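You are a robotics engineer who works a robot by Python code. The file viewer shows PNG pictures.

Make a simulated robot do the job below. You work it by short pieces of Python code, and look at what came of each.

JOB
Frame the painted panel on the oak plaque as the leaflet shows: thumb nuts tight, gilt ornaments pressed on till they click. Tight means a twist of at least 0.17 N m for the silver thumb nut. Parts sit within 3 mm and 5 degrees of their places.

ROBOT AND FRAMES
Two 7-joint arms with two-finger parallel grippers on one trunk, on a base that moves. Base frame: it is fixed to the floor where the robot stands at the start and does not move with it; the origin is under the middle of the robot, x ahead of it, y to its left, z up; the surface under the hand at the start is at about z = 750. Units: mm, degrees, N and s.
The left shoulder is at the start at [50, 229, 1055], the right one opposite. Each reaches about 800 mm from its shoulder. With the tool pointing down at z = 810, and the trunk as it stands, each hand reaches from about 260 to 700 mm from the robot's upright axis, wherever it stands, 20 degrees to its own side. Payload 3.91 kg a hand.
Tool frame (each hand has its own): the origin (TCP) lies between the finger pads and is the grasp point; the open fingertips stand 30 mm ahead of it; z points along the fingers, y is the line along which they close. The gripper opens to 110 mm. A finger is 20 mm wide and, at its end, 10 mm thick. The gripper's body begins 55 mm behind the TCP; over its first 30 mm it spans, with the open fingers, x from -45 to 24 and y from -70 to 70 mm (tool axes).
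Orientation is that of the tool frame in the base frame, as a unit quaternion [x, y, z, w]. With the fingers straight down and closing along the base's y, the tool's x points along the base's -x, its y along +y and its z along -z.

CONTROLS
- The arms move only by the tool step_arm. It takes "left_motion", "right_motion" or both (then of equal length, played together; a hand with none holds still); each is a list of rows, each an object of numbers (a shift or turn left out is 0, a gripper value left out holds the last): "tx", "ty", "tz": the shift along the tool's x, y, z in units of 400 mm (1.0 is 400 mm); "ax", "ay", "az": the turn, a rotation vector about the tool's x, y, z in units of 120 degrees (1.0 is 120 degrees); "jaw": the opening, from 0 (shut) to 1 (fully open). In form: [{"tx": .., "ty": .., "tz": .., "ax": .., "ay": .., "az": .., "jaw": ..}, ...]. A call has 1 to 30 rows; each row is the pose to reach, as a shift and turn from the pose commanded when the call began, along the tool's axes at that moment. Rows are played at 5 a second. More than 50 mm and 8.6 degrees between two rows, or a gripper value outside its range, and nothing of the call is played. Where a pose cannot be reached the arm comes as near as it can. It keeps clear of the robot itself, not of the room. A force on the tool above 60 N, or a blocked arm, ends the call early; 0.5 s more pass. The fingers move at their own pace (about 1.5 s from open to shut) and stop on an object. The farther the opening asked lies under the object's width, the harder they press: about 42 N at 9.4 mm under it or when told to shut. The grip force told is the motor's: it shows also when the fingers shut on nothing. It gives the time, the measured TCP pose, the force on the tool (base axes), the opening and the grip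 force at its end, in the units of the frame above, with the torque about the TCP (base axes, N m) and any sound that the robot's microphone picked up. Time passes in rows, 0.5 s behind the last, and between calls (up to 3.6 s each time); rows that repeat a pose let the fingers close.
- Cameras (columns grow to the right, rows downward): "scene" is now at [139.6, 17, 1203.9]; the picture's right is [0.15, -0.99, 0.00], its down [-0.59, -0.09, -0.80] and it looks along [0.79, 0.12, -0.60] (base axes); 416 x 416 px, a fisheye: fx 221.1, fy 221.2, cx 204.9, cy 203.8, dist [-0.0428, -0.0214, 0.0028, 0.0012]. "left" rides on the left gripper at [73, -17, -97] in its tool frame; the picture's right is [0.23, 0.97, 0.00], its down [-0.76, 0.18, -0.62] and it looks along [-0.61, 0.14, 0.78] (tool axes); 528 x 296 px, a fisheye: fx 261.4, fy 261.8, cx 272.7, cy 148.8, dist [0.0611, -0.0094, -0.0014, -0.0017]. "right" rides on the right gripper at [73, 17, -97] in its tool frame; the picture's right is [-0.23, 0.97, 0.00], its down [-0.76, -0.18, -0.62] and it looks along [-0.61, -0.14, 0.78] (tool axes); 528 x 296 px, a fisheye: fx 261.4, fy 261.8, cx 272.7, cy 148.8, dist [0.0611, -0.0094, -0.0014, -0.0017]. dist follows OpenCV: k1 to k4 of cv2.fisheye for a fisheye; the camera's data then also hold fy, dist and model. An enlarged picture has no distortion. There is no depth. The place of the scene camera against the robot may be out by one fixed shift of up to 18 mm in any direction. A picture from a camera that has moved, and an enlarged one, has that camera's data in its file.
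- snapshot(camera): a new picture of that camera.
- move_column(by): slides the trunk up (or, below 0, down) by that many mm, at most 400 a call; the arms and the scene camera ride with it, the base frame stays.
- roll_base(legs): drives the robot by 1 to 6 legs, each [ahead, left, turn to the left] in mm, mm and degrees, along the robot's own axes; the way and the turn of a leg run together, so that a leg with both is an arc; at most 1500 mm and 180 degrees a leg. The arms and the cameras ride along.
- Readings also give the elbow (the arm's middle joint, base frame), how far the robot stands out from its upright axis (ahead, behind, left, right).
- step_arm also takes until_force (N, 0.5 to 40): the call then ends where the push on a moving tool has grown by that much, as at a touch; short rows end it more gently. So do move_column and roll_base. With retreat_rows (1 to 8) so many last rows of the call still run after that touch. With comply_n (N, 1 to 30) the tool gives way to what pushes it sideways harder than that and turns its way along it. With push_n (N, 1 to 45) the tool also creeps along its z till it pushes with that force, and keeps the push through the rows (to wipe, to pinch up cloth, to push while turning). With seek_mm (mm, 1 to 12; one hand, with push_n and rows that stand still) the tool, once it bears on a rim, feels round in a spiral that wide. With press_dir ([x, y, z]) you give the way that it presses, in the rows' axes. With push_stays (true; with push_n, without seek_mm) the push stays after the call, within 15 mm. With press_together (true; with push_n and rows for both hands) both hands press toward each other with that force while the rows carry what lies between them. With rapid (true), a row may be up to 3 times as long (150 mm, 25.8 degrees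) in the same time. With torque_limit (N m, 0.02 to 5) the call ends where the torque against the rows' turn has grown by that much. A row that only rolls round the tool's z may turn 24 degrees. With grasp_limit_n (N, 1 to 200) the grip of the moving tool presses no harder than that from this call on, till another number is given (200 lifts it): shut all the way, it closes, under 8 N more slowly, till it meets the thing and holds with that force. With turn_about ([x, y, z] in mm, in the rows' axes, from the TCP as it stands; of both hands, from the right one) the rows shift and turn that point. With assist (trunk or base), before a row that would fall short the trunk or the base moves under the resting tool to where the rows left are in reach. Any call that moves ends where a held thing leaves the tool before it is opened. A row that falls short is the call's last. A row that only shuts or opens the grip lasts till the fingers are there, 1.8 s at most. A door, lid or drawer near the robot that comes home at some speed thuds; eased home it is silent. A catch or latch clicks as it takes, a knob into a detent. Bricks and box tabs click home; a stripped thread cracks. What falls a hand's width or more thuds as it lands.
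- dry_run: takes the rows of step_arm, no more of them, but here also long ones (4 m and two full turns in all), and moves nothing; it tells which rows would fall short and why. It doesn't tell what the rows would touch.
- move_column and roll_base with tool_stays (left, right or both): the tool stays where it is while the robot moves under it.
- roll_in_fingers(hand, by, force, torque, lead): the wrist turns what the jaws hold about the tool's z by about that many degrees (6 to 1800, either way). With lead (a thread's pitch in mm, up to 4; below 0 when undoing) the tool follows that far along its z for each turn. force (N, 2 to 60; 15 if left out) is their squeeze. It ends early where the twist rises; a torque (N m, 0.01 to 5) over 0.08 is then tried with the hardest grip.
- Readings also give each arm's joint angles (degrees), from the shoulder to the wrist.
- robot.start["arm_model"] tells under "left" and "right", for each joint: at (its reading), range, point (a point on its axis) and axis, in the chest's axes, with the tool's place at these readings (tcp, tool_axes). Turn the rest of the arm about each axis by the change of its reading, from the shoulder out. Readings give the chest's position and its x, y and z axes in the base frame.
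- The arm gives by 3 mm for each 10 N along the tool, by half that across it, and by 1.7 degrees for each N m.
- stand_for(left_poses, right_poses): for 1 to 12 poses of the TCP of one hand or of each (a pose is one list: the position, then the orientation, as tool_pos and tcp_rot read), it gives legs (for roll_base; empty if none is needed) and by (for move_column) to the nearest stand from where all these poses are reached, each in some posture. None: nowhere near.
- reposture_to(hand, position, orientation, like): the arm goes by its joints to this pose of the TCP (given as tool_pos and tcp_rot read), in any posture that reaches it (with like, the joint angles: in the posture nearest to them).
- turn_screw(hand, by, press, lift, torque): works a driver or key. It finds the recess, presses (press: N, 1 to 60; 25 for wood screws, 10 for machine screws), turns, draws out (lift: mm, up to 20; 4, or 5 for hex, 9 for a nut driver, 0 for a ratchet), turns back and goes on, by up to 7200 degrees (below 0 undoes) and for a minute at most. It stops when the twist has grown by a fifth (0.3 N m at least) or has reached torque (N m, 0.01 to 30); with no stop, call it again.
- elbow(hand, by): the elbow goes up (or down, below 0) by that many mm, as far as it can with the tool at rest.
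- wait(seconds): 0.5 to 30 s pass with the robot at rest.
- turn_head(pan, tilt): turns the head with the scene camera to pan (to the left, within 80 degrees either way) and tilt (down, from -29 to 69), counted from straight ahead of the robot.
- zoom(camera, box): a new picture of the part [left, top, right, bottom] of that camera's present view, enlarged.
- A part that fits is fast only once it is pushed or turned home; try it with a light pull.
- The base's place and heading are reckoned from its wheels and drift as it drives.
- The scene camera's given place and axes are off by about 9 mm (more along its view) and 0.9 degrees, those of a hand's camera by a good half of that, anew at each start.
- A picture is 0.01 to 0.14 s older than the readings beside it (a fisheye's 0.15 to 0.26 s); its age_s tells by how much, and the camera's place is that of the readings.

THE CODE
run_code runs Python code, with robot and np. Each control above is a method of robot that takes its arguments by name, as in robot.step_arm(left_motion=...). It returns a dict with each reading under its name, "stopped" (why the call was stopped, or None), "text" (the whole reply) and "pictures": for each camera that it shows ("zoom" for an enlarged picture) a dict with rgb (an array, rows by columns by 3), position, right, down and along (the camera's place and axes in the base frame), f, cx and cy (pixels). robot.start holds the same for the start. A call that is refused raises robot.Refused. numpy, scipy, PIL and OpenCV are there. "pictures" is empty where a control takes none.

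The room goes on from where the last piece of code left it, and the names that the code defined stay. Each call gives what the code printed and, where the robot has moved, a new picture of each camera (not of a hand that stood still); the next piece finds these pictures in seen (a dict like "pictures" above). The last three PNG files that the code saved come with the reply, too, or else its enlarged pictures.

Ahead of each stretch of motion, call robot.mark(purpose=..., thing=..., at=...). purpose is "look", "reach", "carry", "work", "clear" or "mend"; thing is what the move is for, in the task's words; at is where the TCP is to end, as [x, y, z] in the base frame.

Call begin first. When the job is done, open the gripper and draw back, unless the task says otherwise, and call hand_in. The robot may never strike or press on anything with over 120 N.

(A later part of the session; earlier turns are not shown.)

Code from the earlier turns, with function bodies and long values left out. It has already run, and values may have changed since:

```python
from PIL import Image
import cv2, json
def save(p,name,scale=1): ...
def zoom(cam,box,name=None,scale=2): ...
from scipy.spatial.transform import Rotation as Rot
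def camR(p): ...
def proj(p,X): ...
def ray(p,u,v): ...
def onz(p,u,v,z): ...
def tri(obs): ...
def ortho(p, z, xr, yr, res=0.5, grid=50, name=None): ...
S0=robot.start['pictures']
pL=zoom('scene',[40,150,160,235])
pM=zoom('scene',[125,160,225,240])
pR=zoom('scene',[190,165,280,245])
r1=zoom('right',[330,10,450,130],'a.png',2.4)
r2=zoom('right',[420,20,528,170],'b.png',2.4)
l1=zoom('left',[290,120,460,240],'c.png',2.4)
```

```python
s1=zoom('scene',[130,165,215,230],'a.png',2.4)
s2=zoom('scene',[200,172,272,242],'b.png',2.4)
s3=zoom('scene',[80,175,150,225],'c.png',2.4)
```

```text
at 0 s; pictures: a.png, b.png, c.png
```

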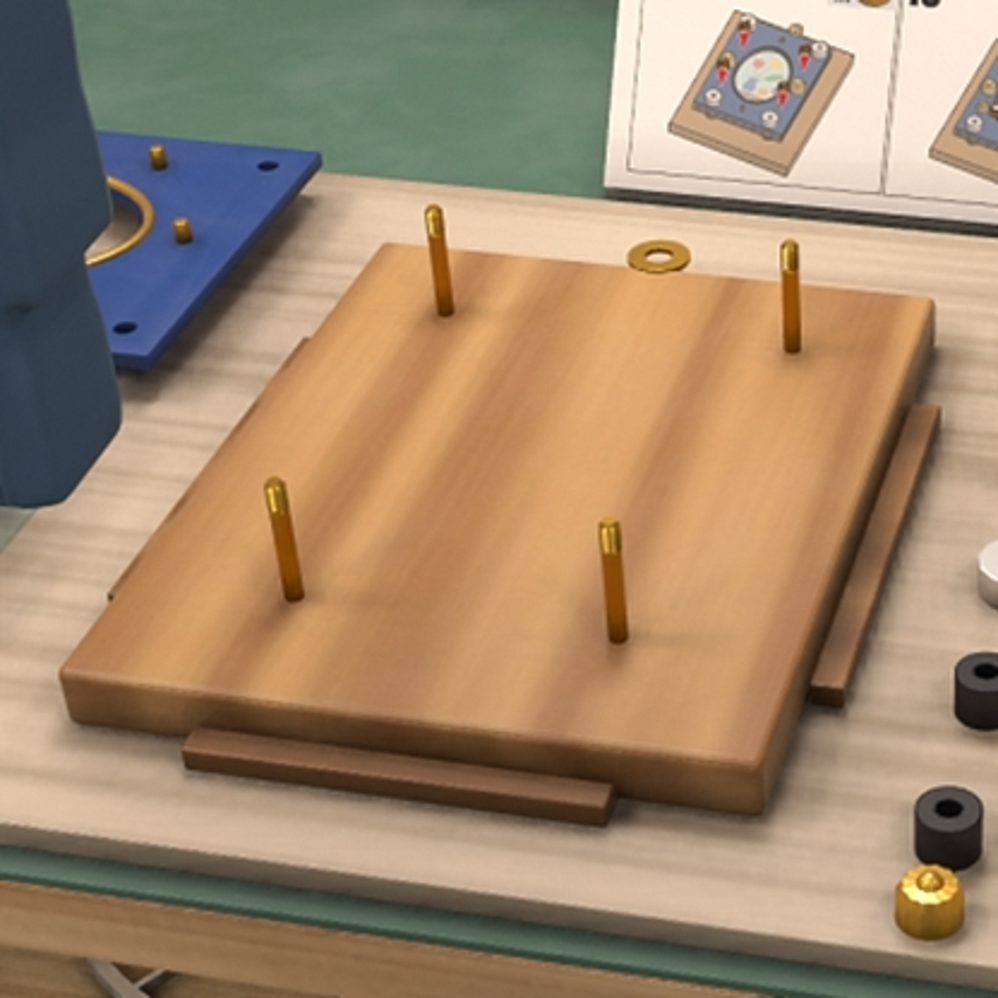

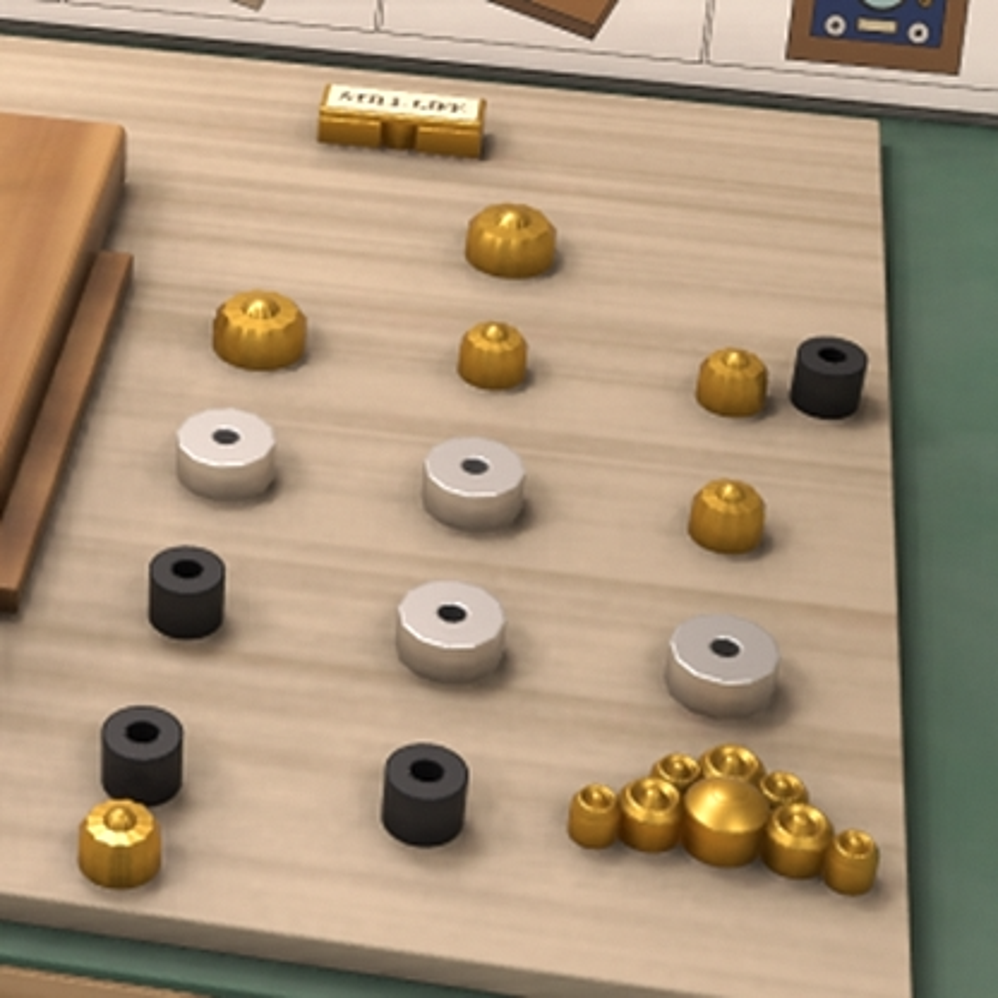

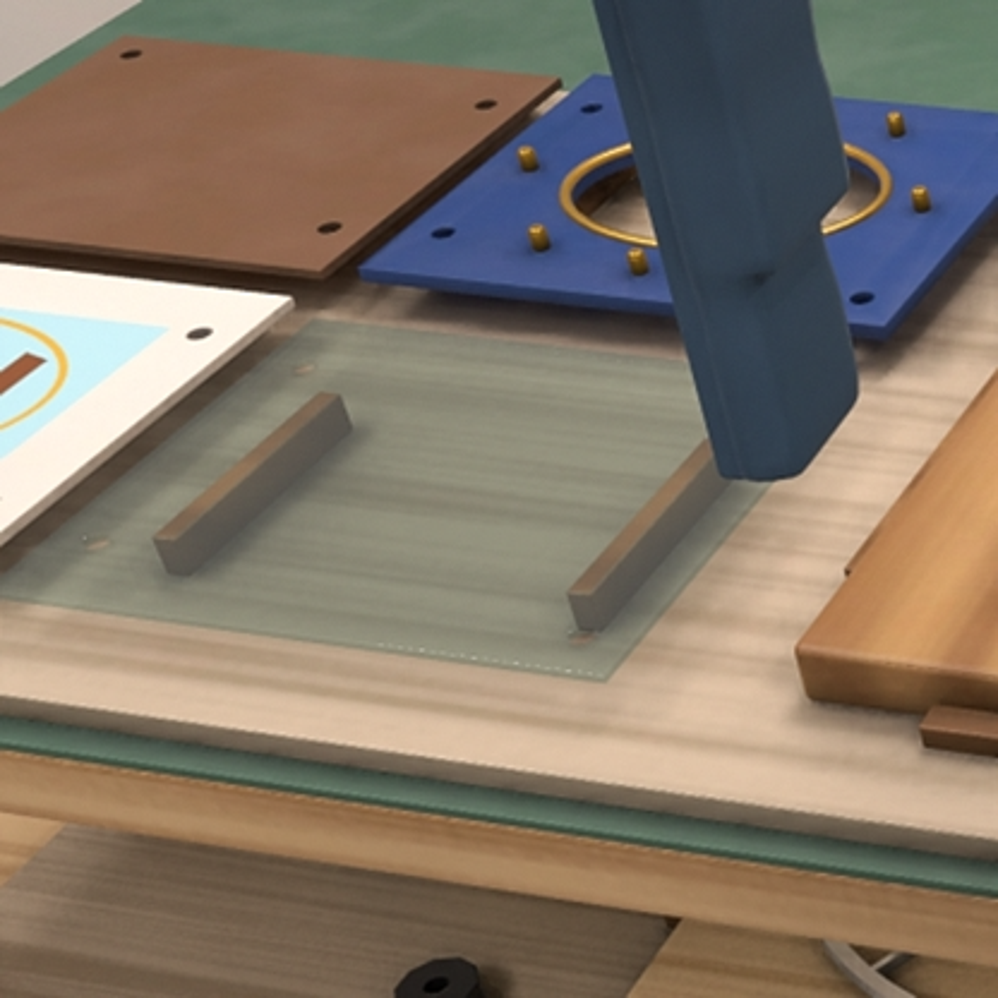

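```python
def U(p,u,v,s=2.4): return (p,(u+.5)/s-.5,(v+.5)/s-.5)
pts={
'stud_NR_base':[U(s1,618,637),U(r2,574,570)],
'stud_NL_base':[U(s1,294,595),U(r2,1002,494)],
'stud_FL_base':[U(s1,445,312),U(r2,735,1007)],
'stud_FR_base':[U(s1,793,347),U(r2,323,1062)],
'stud_NR_top':[U(s1,609,521),U(r2,708,621)],
'stud_NL_top':[U(s1,274,481),U(r2,1185,541)],
'stud_FL_top':[U(s1,433,208),U(r2,852,1079)],
'stud_FR_top':[U(s1,789,242),U(r2,408,1137)],
'ring':[U(s1,659,256),U(r2,463,1151)],
'sp1':[U(s2,142,732),U(r1,1040,478)],
'sp2':[U(s2,427,770),U(r1,673,547)],
'sp3':[U(s2,186,568),U(r1,962,788)],
'nut1':[U(s2,451,613),U(r1,623,838)],
'nut2':[U(s2,226,436),U(r1,890,1038)],
'blue_h_NR':[U(s1,125,327),U(r2,1172,867)],
'blue_h_FR':[U(s1,268,165),U(r2,932,1167)],
'blue_c_FR':[U(s1,321,152),U(r2,862,1201)],
'glass_c_NR':[U(s3,607,678),U(r2,1197,738),U(l1,192,472)],
'glass_h_NR':[U(s3,584,636),U(l1,216,512)],
'batten':[U(s3,580,597),U(l1,227,557)],
}
for k,v in pts.items():
    X,e=tri(v);print(k,X,np.array(e))
```

```text
stud_NR_base [660.78 174.07 783.47] [4.31 4.31]
stud_NL_base [665.39 268.92 782.51] [3.2 3.2]
stud_FL_base [814.31 268.95 788.37] [3.49 3.49]
stud_FR_base [804.68 150.58 792.19] [3.97 3.97]
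stud_NR_top [659.52 173.01 822.93] [3.23 3.23]
stud_NL_top [664.52 268.07 821.77] [2.5 2.5]
stud_FL_top [812.55 267.66 826.79] [2.31 2.31]
stud_FR_top [803.57 150.28 829.98] [2.95 2.95]
ring [855.02 205.7  792.04] [3.39 3.39]
sp1 [612.65  76.15 777.15] [5.56 5.56]
sp2 [609.15  15.27 778.58] [6.61 6.61]
sp3 [666.26  72.66 780.31] [5.24 5.24]
nut1 [662.37  12.33 778.61] [6.4 6.4]
nut2 [718.26  68.85 780.8 ] [5.2 5.2]
blue_h_NR [791.32 370.67 785.92] [2.52 2.52]
blue_h_FR [900.95 360.98 789.85] [2.62 2.62]
blue_c_FR [911.14 344.32 791.31] [2.71 2.71]
glass_c_NR [750.62 451.29 672.38] [23.68 70.11 49.76]
glass_h_NR [645.83 403.38 751.37] [3.92 3.92]
batten [670.12 418.15 745.57] [3.29 3.3 ]
at 0 s; pictures: none, as the robot has not moved
```

```python
robot.mark(purpose='look',thing='floor in front of the table',at=[543,-159,1041])
r=robot.turn_head(pan=30,tilt=62)
print(r['text'])
p=robot.snapshot(camera='scene')['pictures']['scene']
save(p,'a.png',2.4)
S1=p
```

```text
time_s: 1.3
left_tool_pos: [379.5, 229.0, 1060.0]
left_tcp_rot: [0.0, 1.0, -0.002, -0.001]
left_force: [0.4, -0.5, -0.3]
left_moment: [0.04, 0.03, 0.01]
left_gripper_width: 109.8
left_finger_force: 0.3
left_joint angles: [105.4, 52.4, -70.9, 110.1, 111.5, -115.2, 64.2]
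left_elbow: [243.0, 462.5, 1118.7]
right_tool_pos: [543.2, -159.2, 1041.0]
right_tcp_rot: [0.0, 1.0, -0.001, 0.0]
right_force: [0.5, -0.5, -0.1]
right_moment: [0.02, 0.02, 0.0]
right_gripper_width: 110.0
right_finger_force: 0.1
right_joint angles: [98.3, 24.0, -69.3, 67.7, 88.1, -115.2, 44.8]
right_elbow: [336.4, -337.1, 1105.3]
trunk travel left (down, up): [-275.0, 228.0]
robot x, y, heading: [-0.8, -3.1, -0.2]
stands out: [592.0, 295.0, 531.0, 410.0]
chest position: [-1.0, -0.2, 1054.4]
chest axes: [[1.0, 0.0, 0.0], [0.0, 1.0, 0.0], [0.0, 0.0, 1.0]]
head pan, tilt: [30.1, 61.9]
at 1 s; pictures: scene, a.png
```

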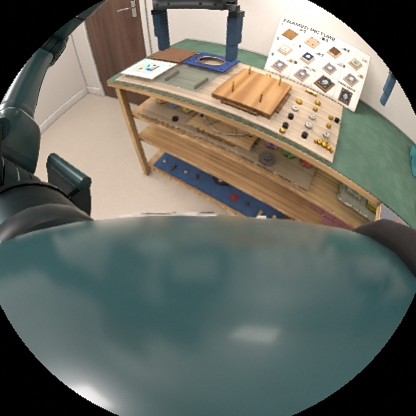

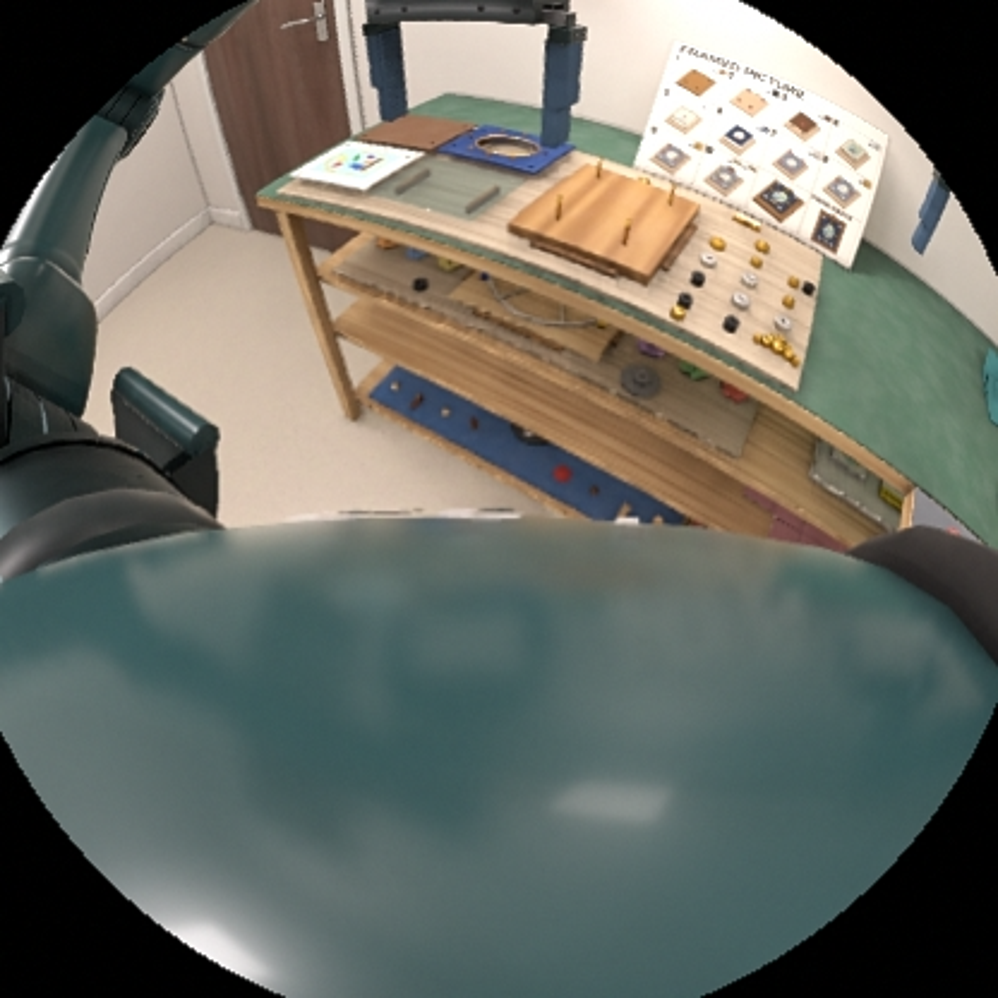

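```python
print('leg foot',onz(*U(S1,352,418),0), 'leg2',onz(S0['scene'],99,296,0))
print('wall corner',onz(*U(S1,212,222),0),onz(*U(S1,100,315),0),onz(*U(S1,330,250),0))
print('table corner',onz(*U(S1,258,196),750), onz(*U(S1,445,93),750))
for z in (100,200): print('low shelf',z,onz(*U(S1,360,398),z),onz(*U(S1,545,515),z))
for z in (200,300,400): print('thing',z,onz(S0['scene'],170,380,z),onz(S0['scene'],150,402,z),onz(*U(S1,420,513),z))
t1=zoom('scene',[175,40,245,85],'a.png',2.4)
t2=zoom('scene',[115,35,200,95],'b.png',2.4)
t3=zoom('scene',[208,55,295,125],'c.png',2.4)
```

```text
leg foot [633.8 800.3   0. ] leg2 [633.11 791.24   0.  ]
wall corner [1228.11 2272.22    0.  ] [ 518.9  2346.68    0.  ] [1228.59 1420.77    0.  ]
table corner [588.5  801.82 750.  ] [1168.09  791.53  750.  ]
low shelf 100 [649.  756.5 100. ] [591.16 190.45 100.  ]
low shelf 200 [597.05 688.95 200.  ] [544.65 176.23 200.  ]
thing 200 [208.01 177.54 200.  ] [ 62.62 237.6  200.  ] [421.99 396.67 200.  ]
thing 300 [201.2  161.55 300.  ] [ 70.28 215.62 300.  ] [388.24 359.52 300.  ]
thing 400 [194.38 145.56 400.  ] [ 77.95 193.65 400.  ] [354.49 322.38 400.  ]
at 1 s; pictures: a.png, b.png, c.png
```

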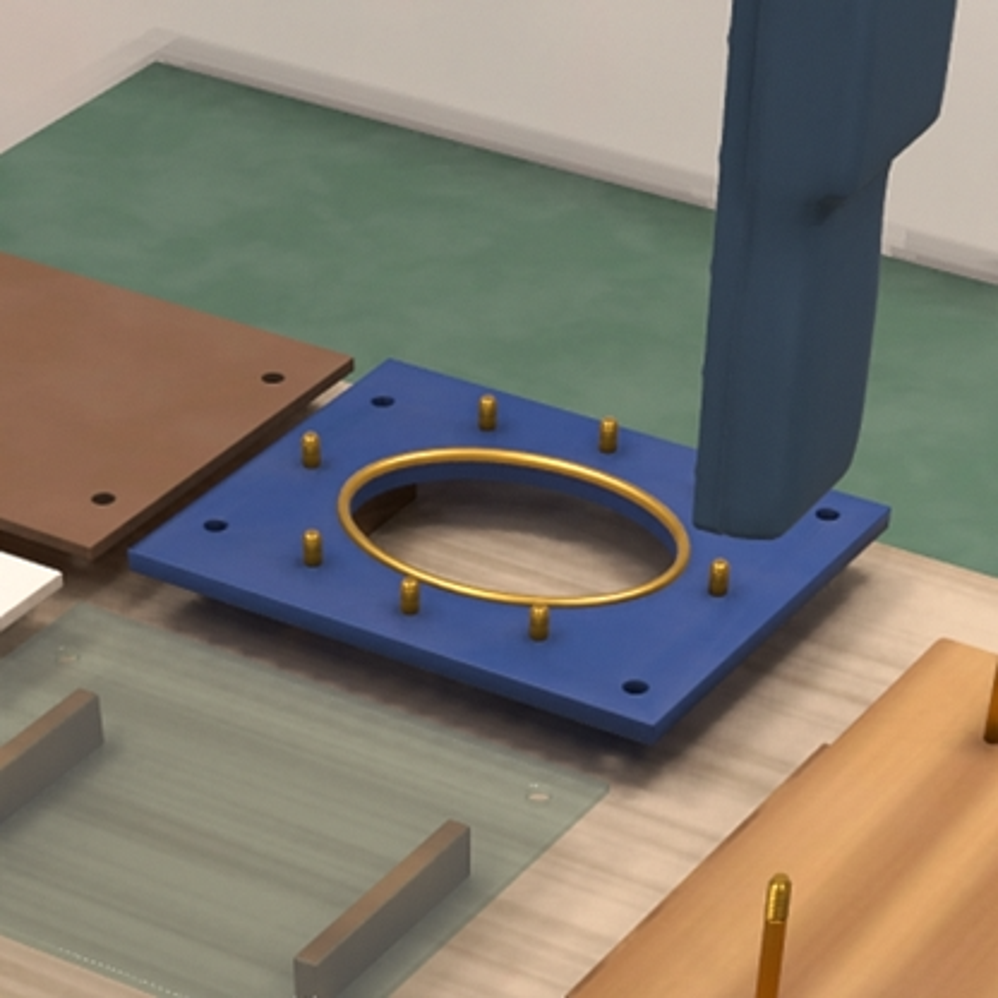

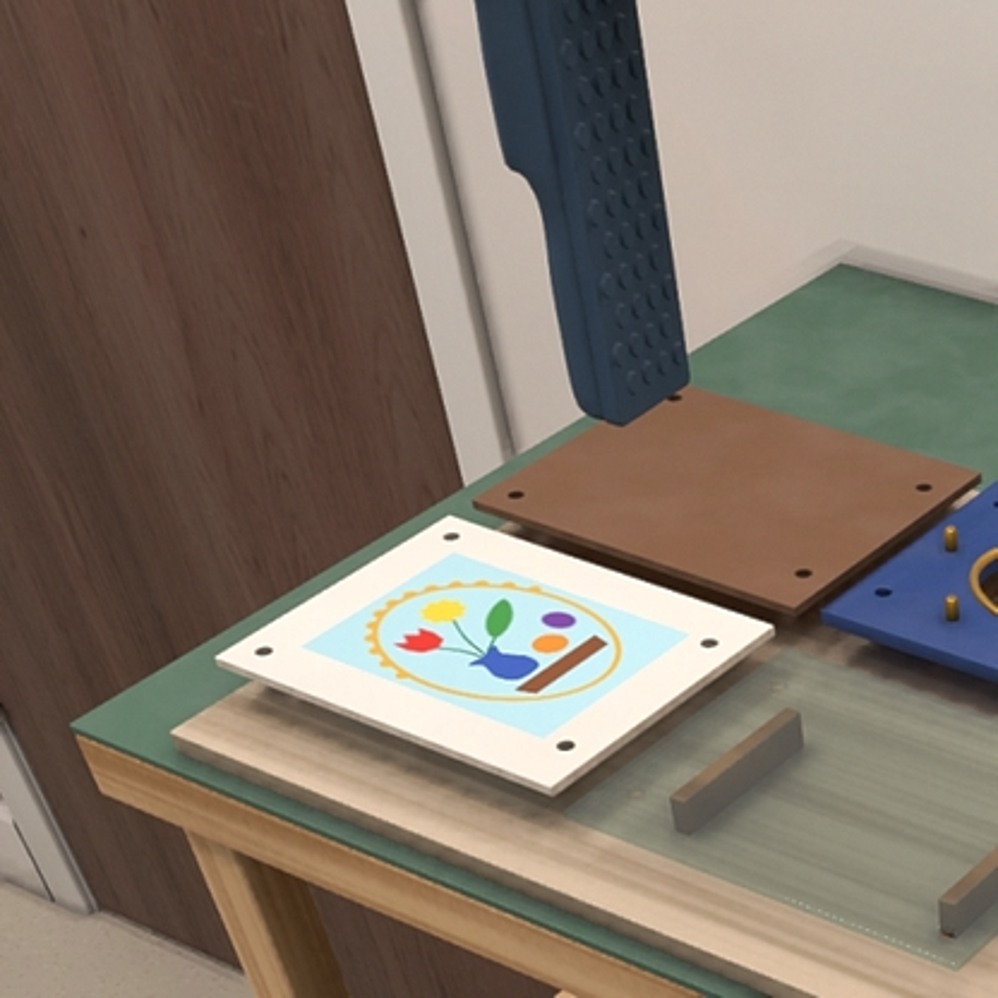

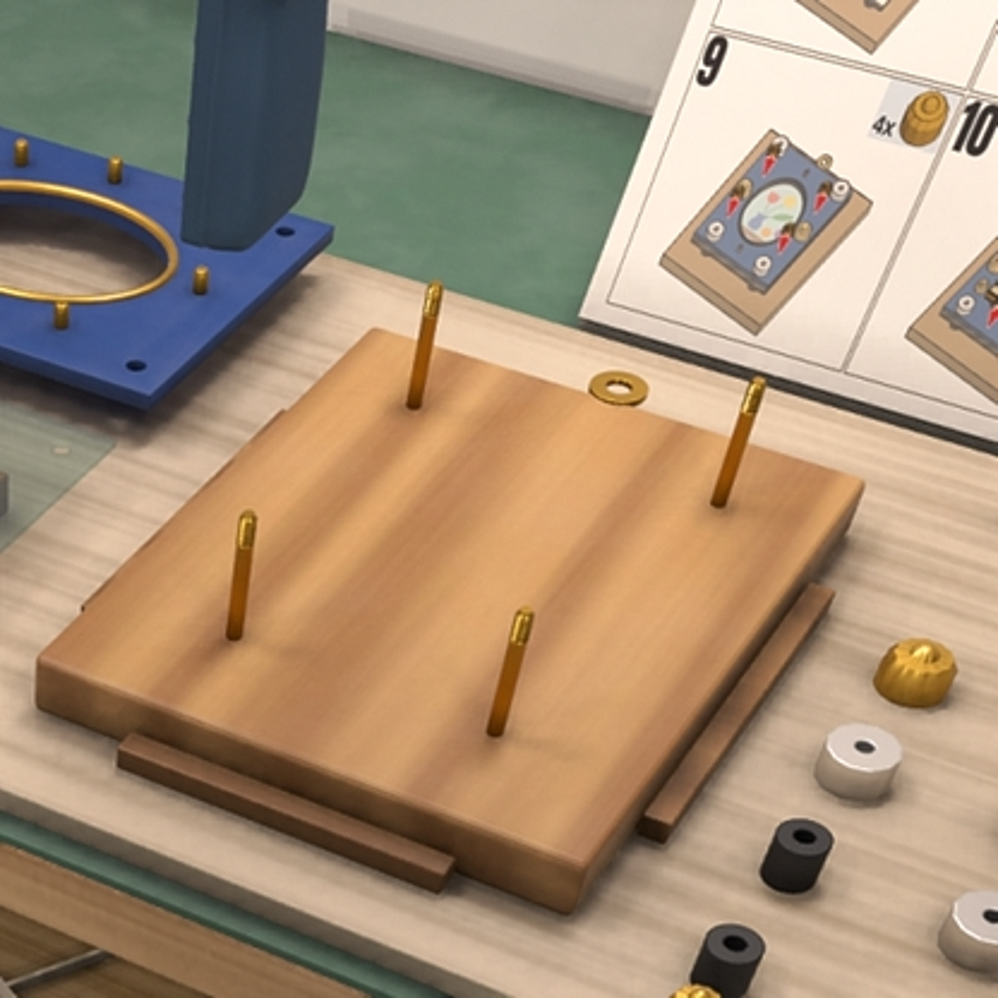

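```python
save(S0['scene'],'a.png',2.4)
im1=ortho(t2,777,(580,980),(420,820),0.45,name='b.png')
im2=ortho(t1,780,(620,980),(280,640),0.4,name='c.png')
print(robot.stand_for(right_poses=[[820,270,800,0,1,0,0],[780,-85,790,0,1,0,0],[610,75,790,0,1,0,0]]))
```

```text
{'stopped': None, 'text': 'legs: [[300.0, 375.0, 0.0]]\nby: 0.0', 'legs': [[300.0, 375.0, 0.0]], 'by': 0.0, 'pictures': {}}
at 1 s; pictures: scene, a.png, b.png, c.png
```

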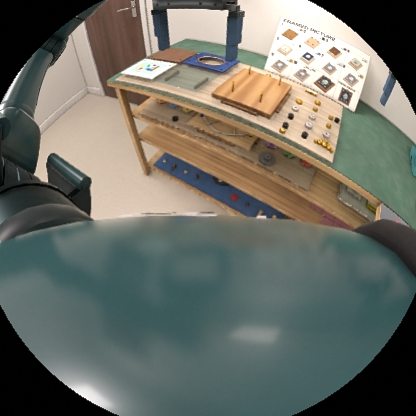

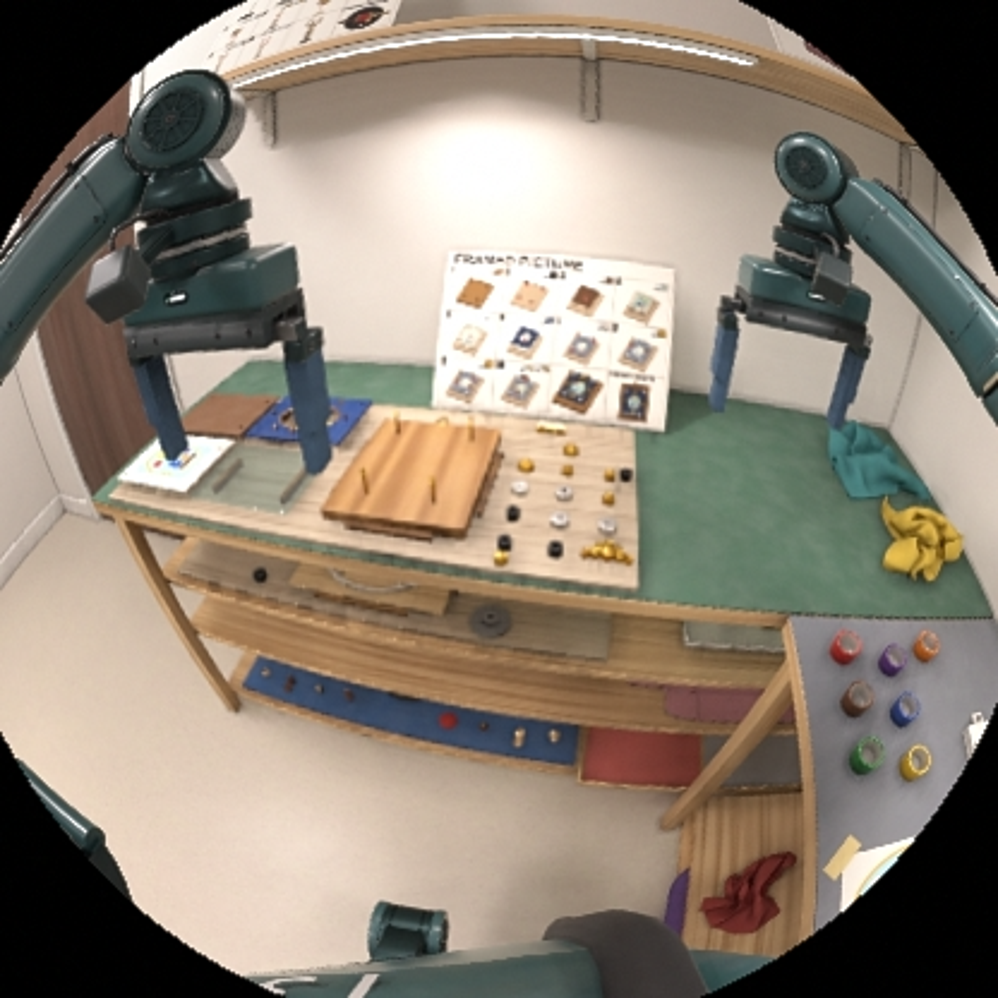

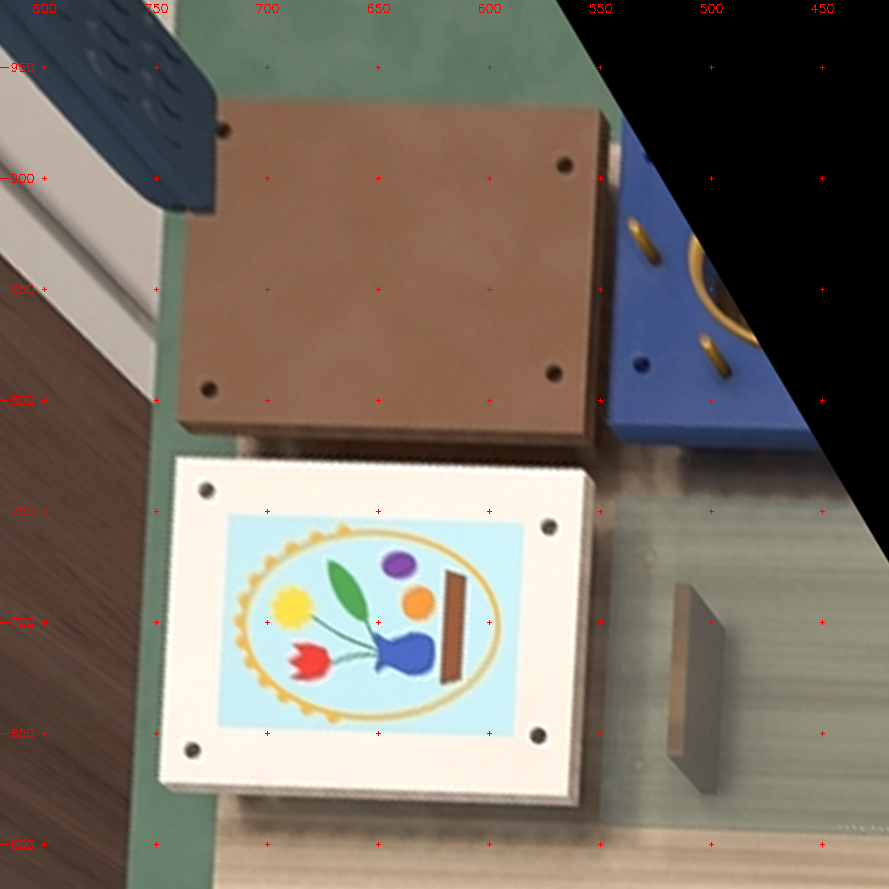

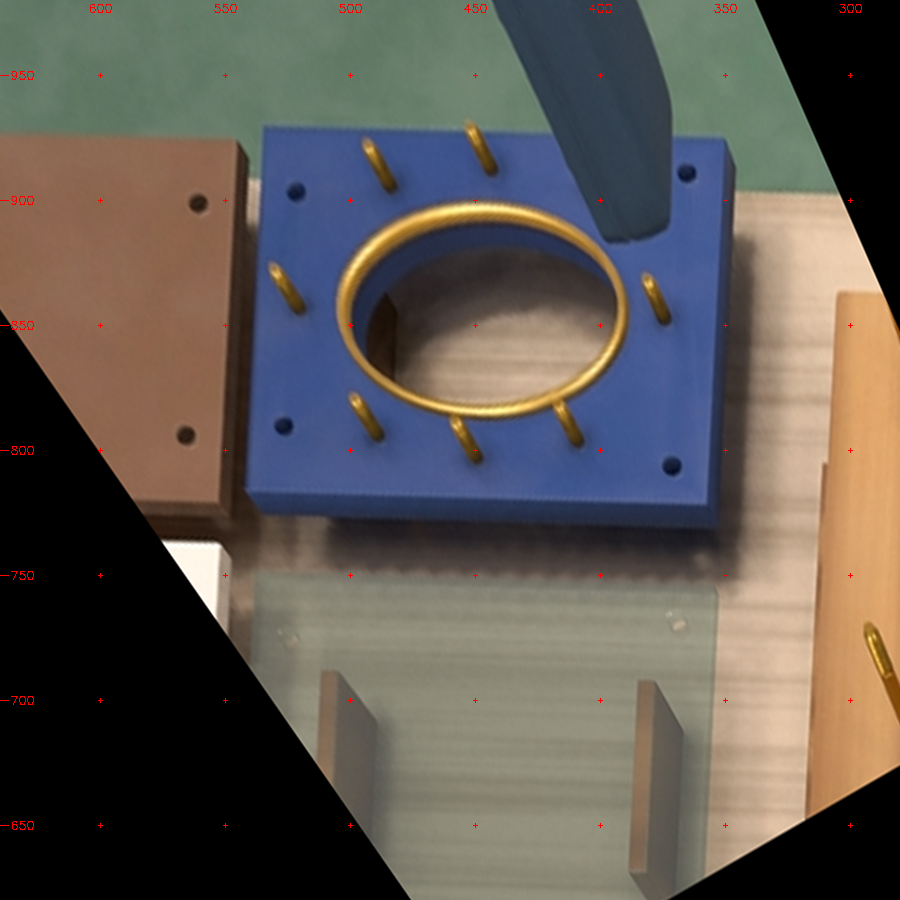

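```python
P=S0['scene']
for z in (60,100,140,180):
    print(z,[onz(*U(P,u,v),z) for u,v in [(232,684),(400,738),(575,770),(700,786)]])
print('leg side',onz(*U(P,668,828),0),onz(*U(P,236,711),0))
print('top edge',[onz(*U(P,u,v),750) for u,v in [(97,500),(400,565),(640,602),(785,615)]])
print('wheel',[onz(*U(P,410,903),z) for z in (0,100,200)],[onz(*U(P,370,930),z) for z in (0,100,200)])
```

```text
60 [array([682.56, 808.87,  60.  ]), array([652.57, 316.23,  60.  ]), array([629.83, -97.19,  60.  ]), array([ 593.37, -398.89,   60.  ])]
100 [array([663.58, 781.18, 100.  ]), array([634.63, 305.76, 100.  ]), array([612.69, -93.2 , 100.  ]), array([ 577.51, -384.35,  100.  ])]
140 [array([644.59, 753.49, 140.  ]), array([616.69, 295.3 , 140.  ]), array([595.55, -89.2 , 140.  ]), array([ 561.64, -369.8 ,  140.  ])]
180 [array([625.61, 725.8 , 180.  ]), array([598.75, 284.84, 180.  ]), array([578.41, -85.21, 180.  ]), array([ 545.77, -355.26,  180.  ])]
leg side [ 501.99 -337.8     0.  ] [631.03 798.26   0.  ]
top edge [array([600.47, 807.  , 750.  ]), array([570.39, 197.32, 750.  ]), array([550.99, -92.21, 750.  ]), array([ 541.39, -282.02,  750.  ])]
wheel [array([247.63, 211.74,   0.  ]), array([238.66, 195.56, 100.  ]), array([229.69, 179.38, 200.  ])] [array([151.3, 281.4,   0. ]), array([150.32, 259.44, 100.  ]), array([149.35, 237.48, 200.  ])]
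at 1 s; pictures: none, as the robot has not moved
```

```python
ST={}
def upd(r):
    for k,v in r.items():
        if k not in('pictures','text'): ST[k]=v
    return r
def brief(r,hands=('left','right')):
    s=f"t={r.get('time_s')} stopped={r.get('stopped')}"
    for h in hands:
        s+=f"\n {h}: pos {r[h+'_tool_pos']} q {r[h+'_tcp_rot']} F {r[h+'_force']} M {r[h+'_moment']} w {r[h+'_gripper_width']} gf {r[h+'_finger_force']} J {r[h+'_joint angles']}"
    known={'stopped','text','time_s','pictures','trunk travel left (down, up)','stands out','chest axes','head pan, tilt','arm_model','chest position','robot x, y, heading'}
    s+=f"\n base {r.get('robot x, y, heading')} chest {r.get('chest position')}"
    for k,v in r.items():
        if k not in known and not k.startswith('left_') and not k.startswith('right_'): s+=f"\n {k}: {v}"
    print(s)
robot.mark(purpose='reach',thing='black spacers',at=[807,65,1041])
r=upd(robot.roll_base(legs=[[265,250,-2.2]])); brief(r); print(r['stands out'])
r=upd(robot.turn_head(pan=-10,tilt=45))
```

```text
t=4.2 stopped=None
 left: pos [646.2, 461.7, 1060.2] q [0.019, 1.0, -0.001, 0.0] F [0.2, -0.8, -0.3] M [0.04, 0.01, -0.02] w 109.8 gf 0.0 J [105.4, 52.4, -70.9, 110.1, 111.5, -115.2, 64.2]
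 right: pos [797.5, 66.3, 1041.1] q [0.019, 1.0, 0.0, 0.0] F [0.8, -0.7, 0.4] M [0.02, 0.0, 0.02] w 110.0 gf 0.0 J [98.3, 24.0, -69.3, 67.7, 88.1, -115.2, 44.8]
 base [261.5, 247.8, -2.0] chest [260.4, 245.2, 1054.7]
[592.0, 295.0, 531.0, 410.0]
at 6 s; pictures: scene, right, left
```

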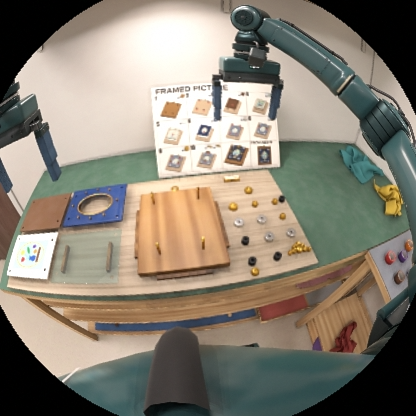

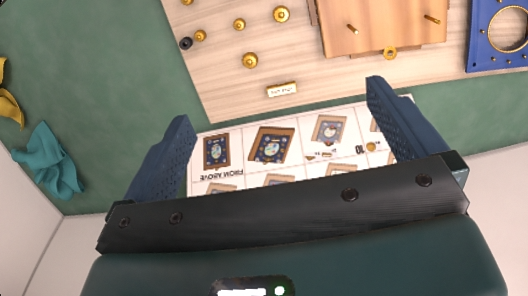

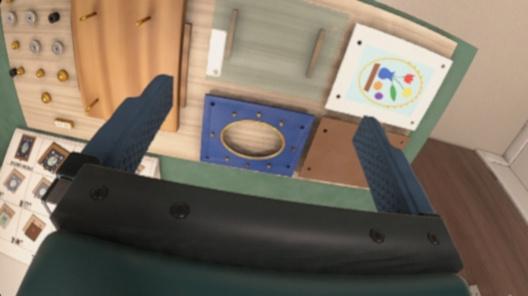

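```python
CAL={'scene':np.zeros(6),'left':np.zeros(6),'right':np.zeros(6),'shift':np.zeros(3)}
STAND={0:np.zeros(3),1:np.zeros(3)}   # drift of each stand: dx,dy,dtheta(deg) about PIV
PIV=np.array([260.,250,0])
cur_stand=1
def tag(p,cam,stand=None):
    p['cam']=cam; p['stand']=cur_stand if stand is None else stand; p['head']=ST.get('robot x, y, heading',[0,0,0])[2]; return p
for p in (s1,s2,s3,t1,t2,t3): tag(p,'scene',0)
for p in (r1,r2): tag(p,'right',0)
tag(l1,'left',0)
def Rz(a): return Rot.from_euler('z',a,degrees=True).as_matrix()
def cp(p,cal=None,stand=None):
    cal=cal or CAL; stand=stand or STAND
    R=camR(p); d=cal[p['cam']]
    pos=p['position']+R@d[:3]; R=R@Rot.from_rotvec(np.radians(d[3:])).as_matrix()
    if p['cam']=='scene': pos=pos+cal['shift']
    s=stand[p['stand']]; Q=Rz(s[2]); pos=Q@(pos-PIV)+PIV+np.array([s[0],s[1],0]); R=Q@R
    q=dict(p); q.update(position=pos,right=R[:,0],down=R[:,1],along=R[:,2]); return q
def snap(cam): return tag(robot.snapshot(camera=cam)['pictures'][cam],cam)
def zoomt(cam,box,name=None,scale=2): return tag(zoom(cam,box,name,scale),cam)
def look(cam,Xs,margin=15,name=None,scale=2,full=None,minw=None):
    full=full or snap(cam)
    Xs=np.atleast_2d(np.array(Xs,float))
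    P=np.concatenate([Xs+np.array(d)*margin for d in ([1,1,0],[1,-1,0],[-1,1,0],[-1,-1,0],[0,0,1],[0,0,-1])])
    uv=proj(cp(full),P); lo=uv.min(0); hi=uv.max(0); c=(lo+hi)/2
    H,W=full['rgb'].shape[:2]
    w=max((hi-lo).max(),minw or 40)/2
    box=[max(0,c[0]-w),max(0,c[1]-w),min(W,c[0]+w),min(H,c[1]+w)]
    return zoomt(cam,box,name,scale)
A1=zoomt('scene',[130,175,235,285],'a.png',2.4)
A2=zoomt('left',[60,0,190,130],'b.png',2)
A3=zoomt('right',[335,0,455,75],'c.png',2)
```

```text
at 6 s; pictures: a.png, b.png, c.png
```

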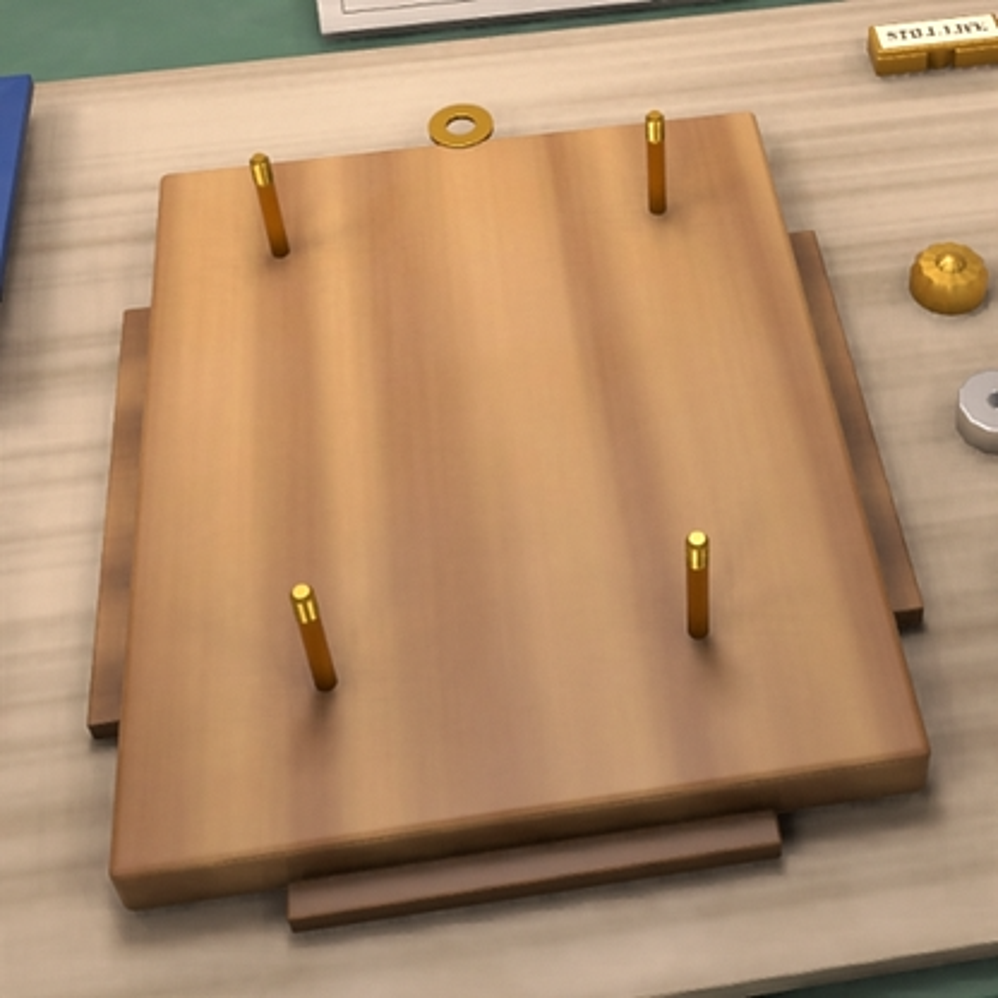

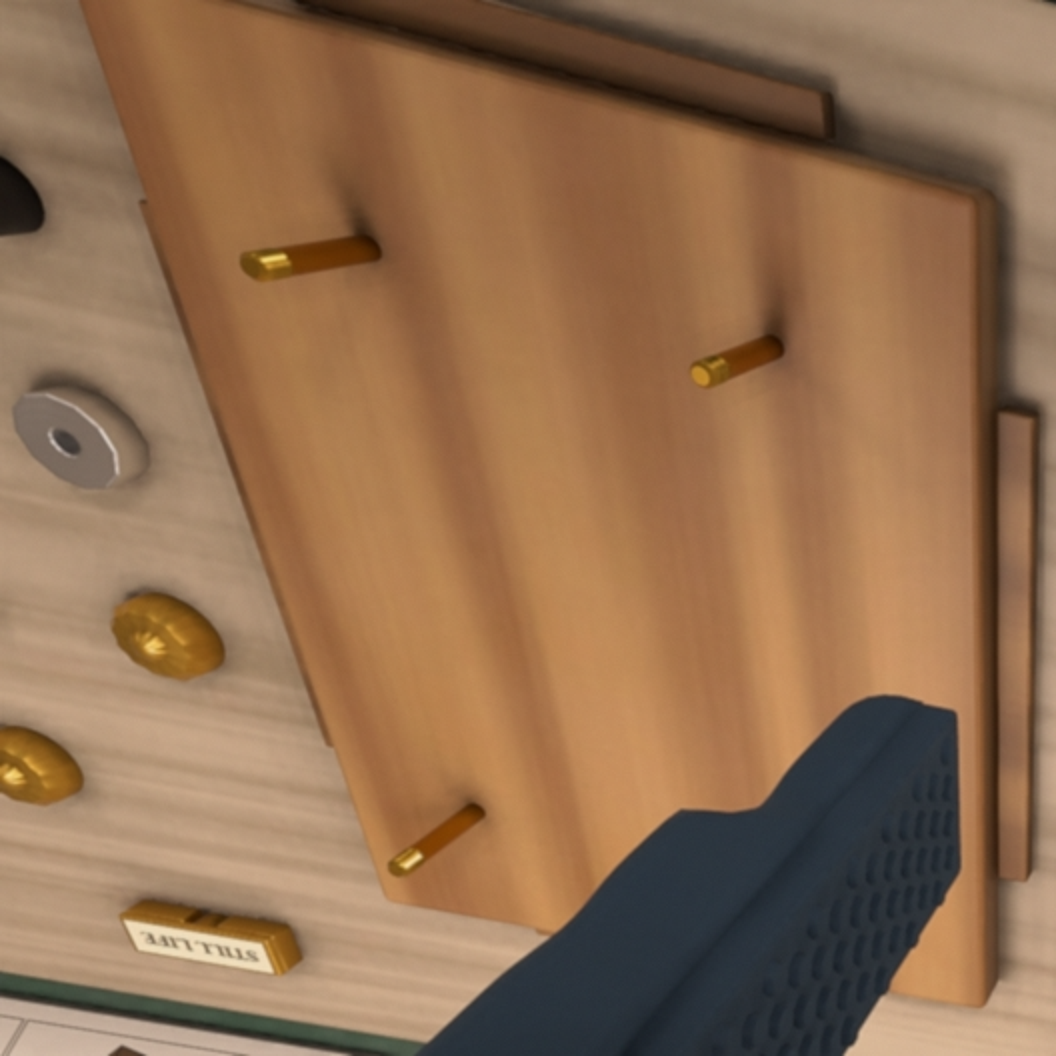

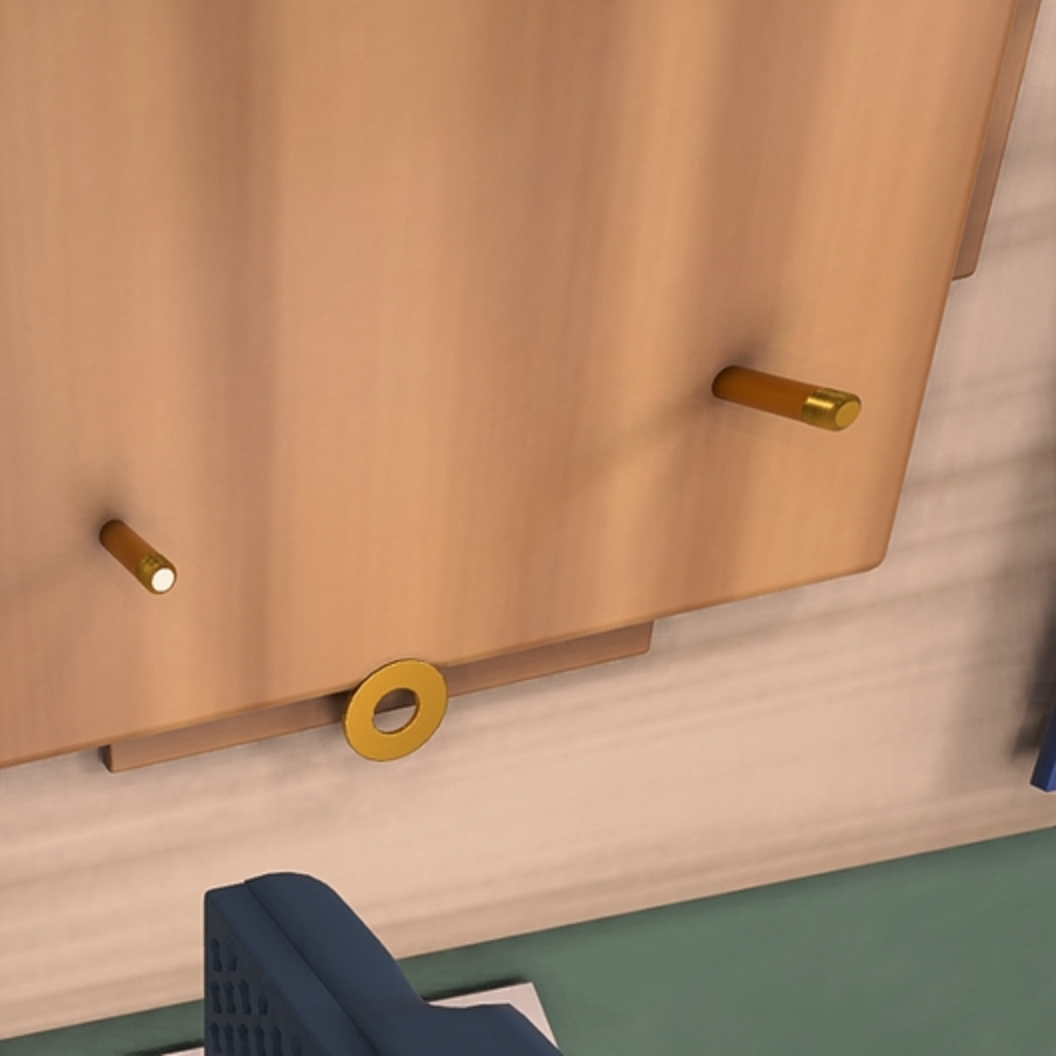

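```python
A4=zoomt('left',[195,0,365,180],'a.png',2)
A5=zoomt('left',[295,15,460,190],'b.png',2)
A6=zoomt('scene',[5,175,135,290],'c.png',2.4)
```

```text
at 6 s; pictures: a.png, b.png, c.png
```

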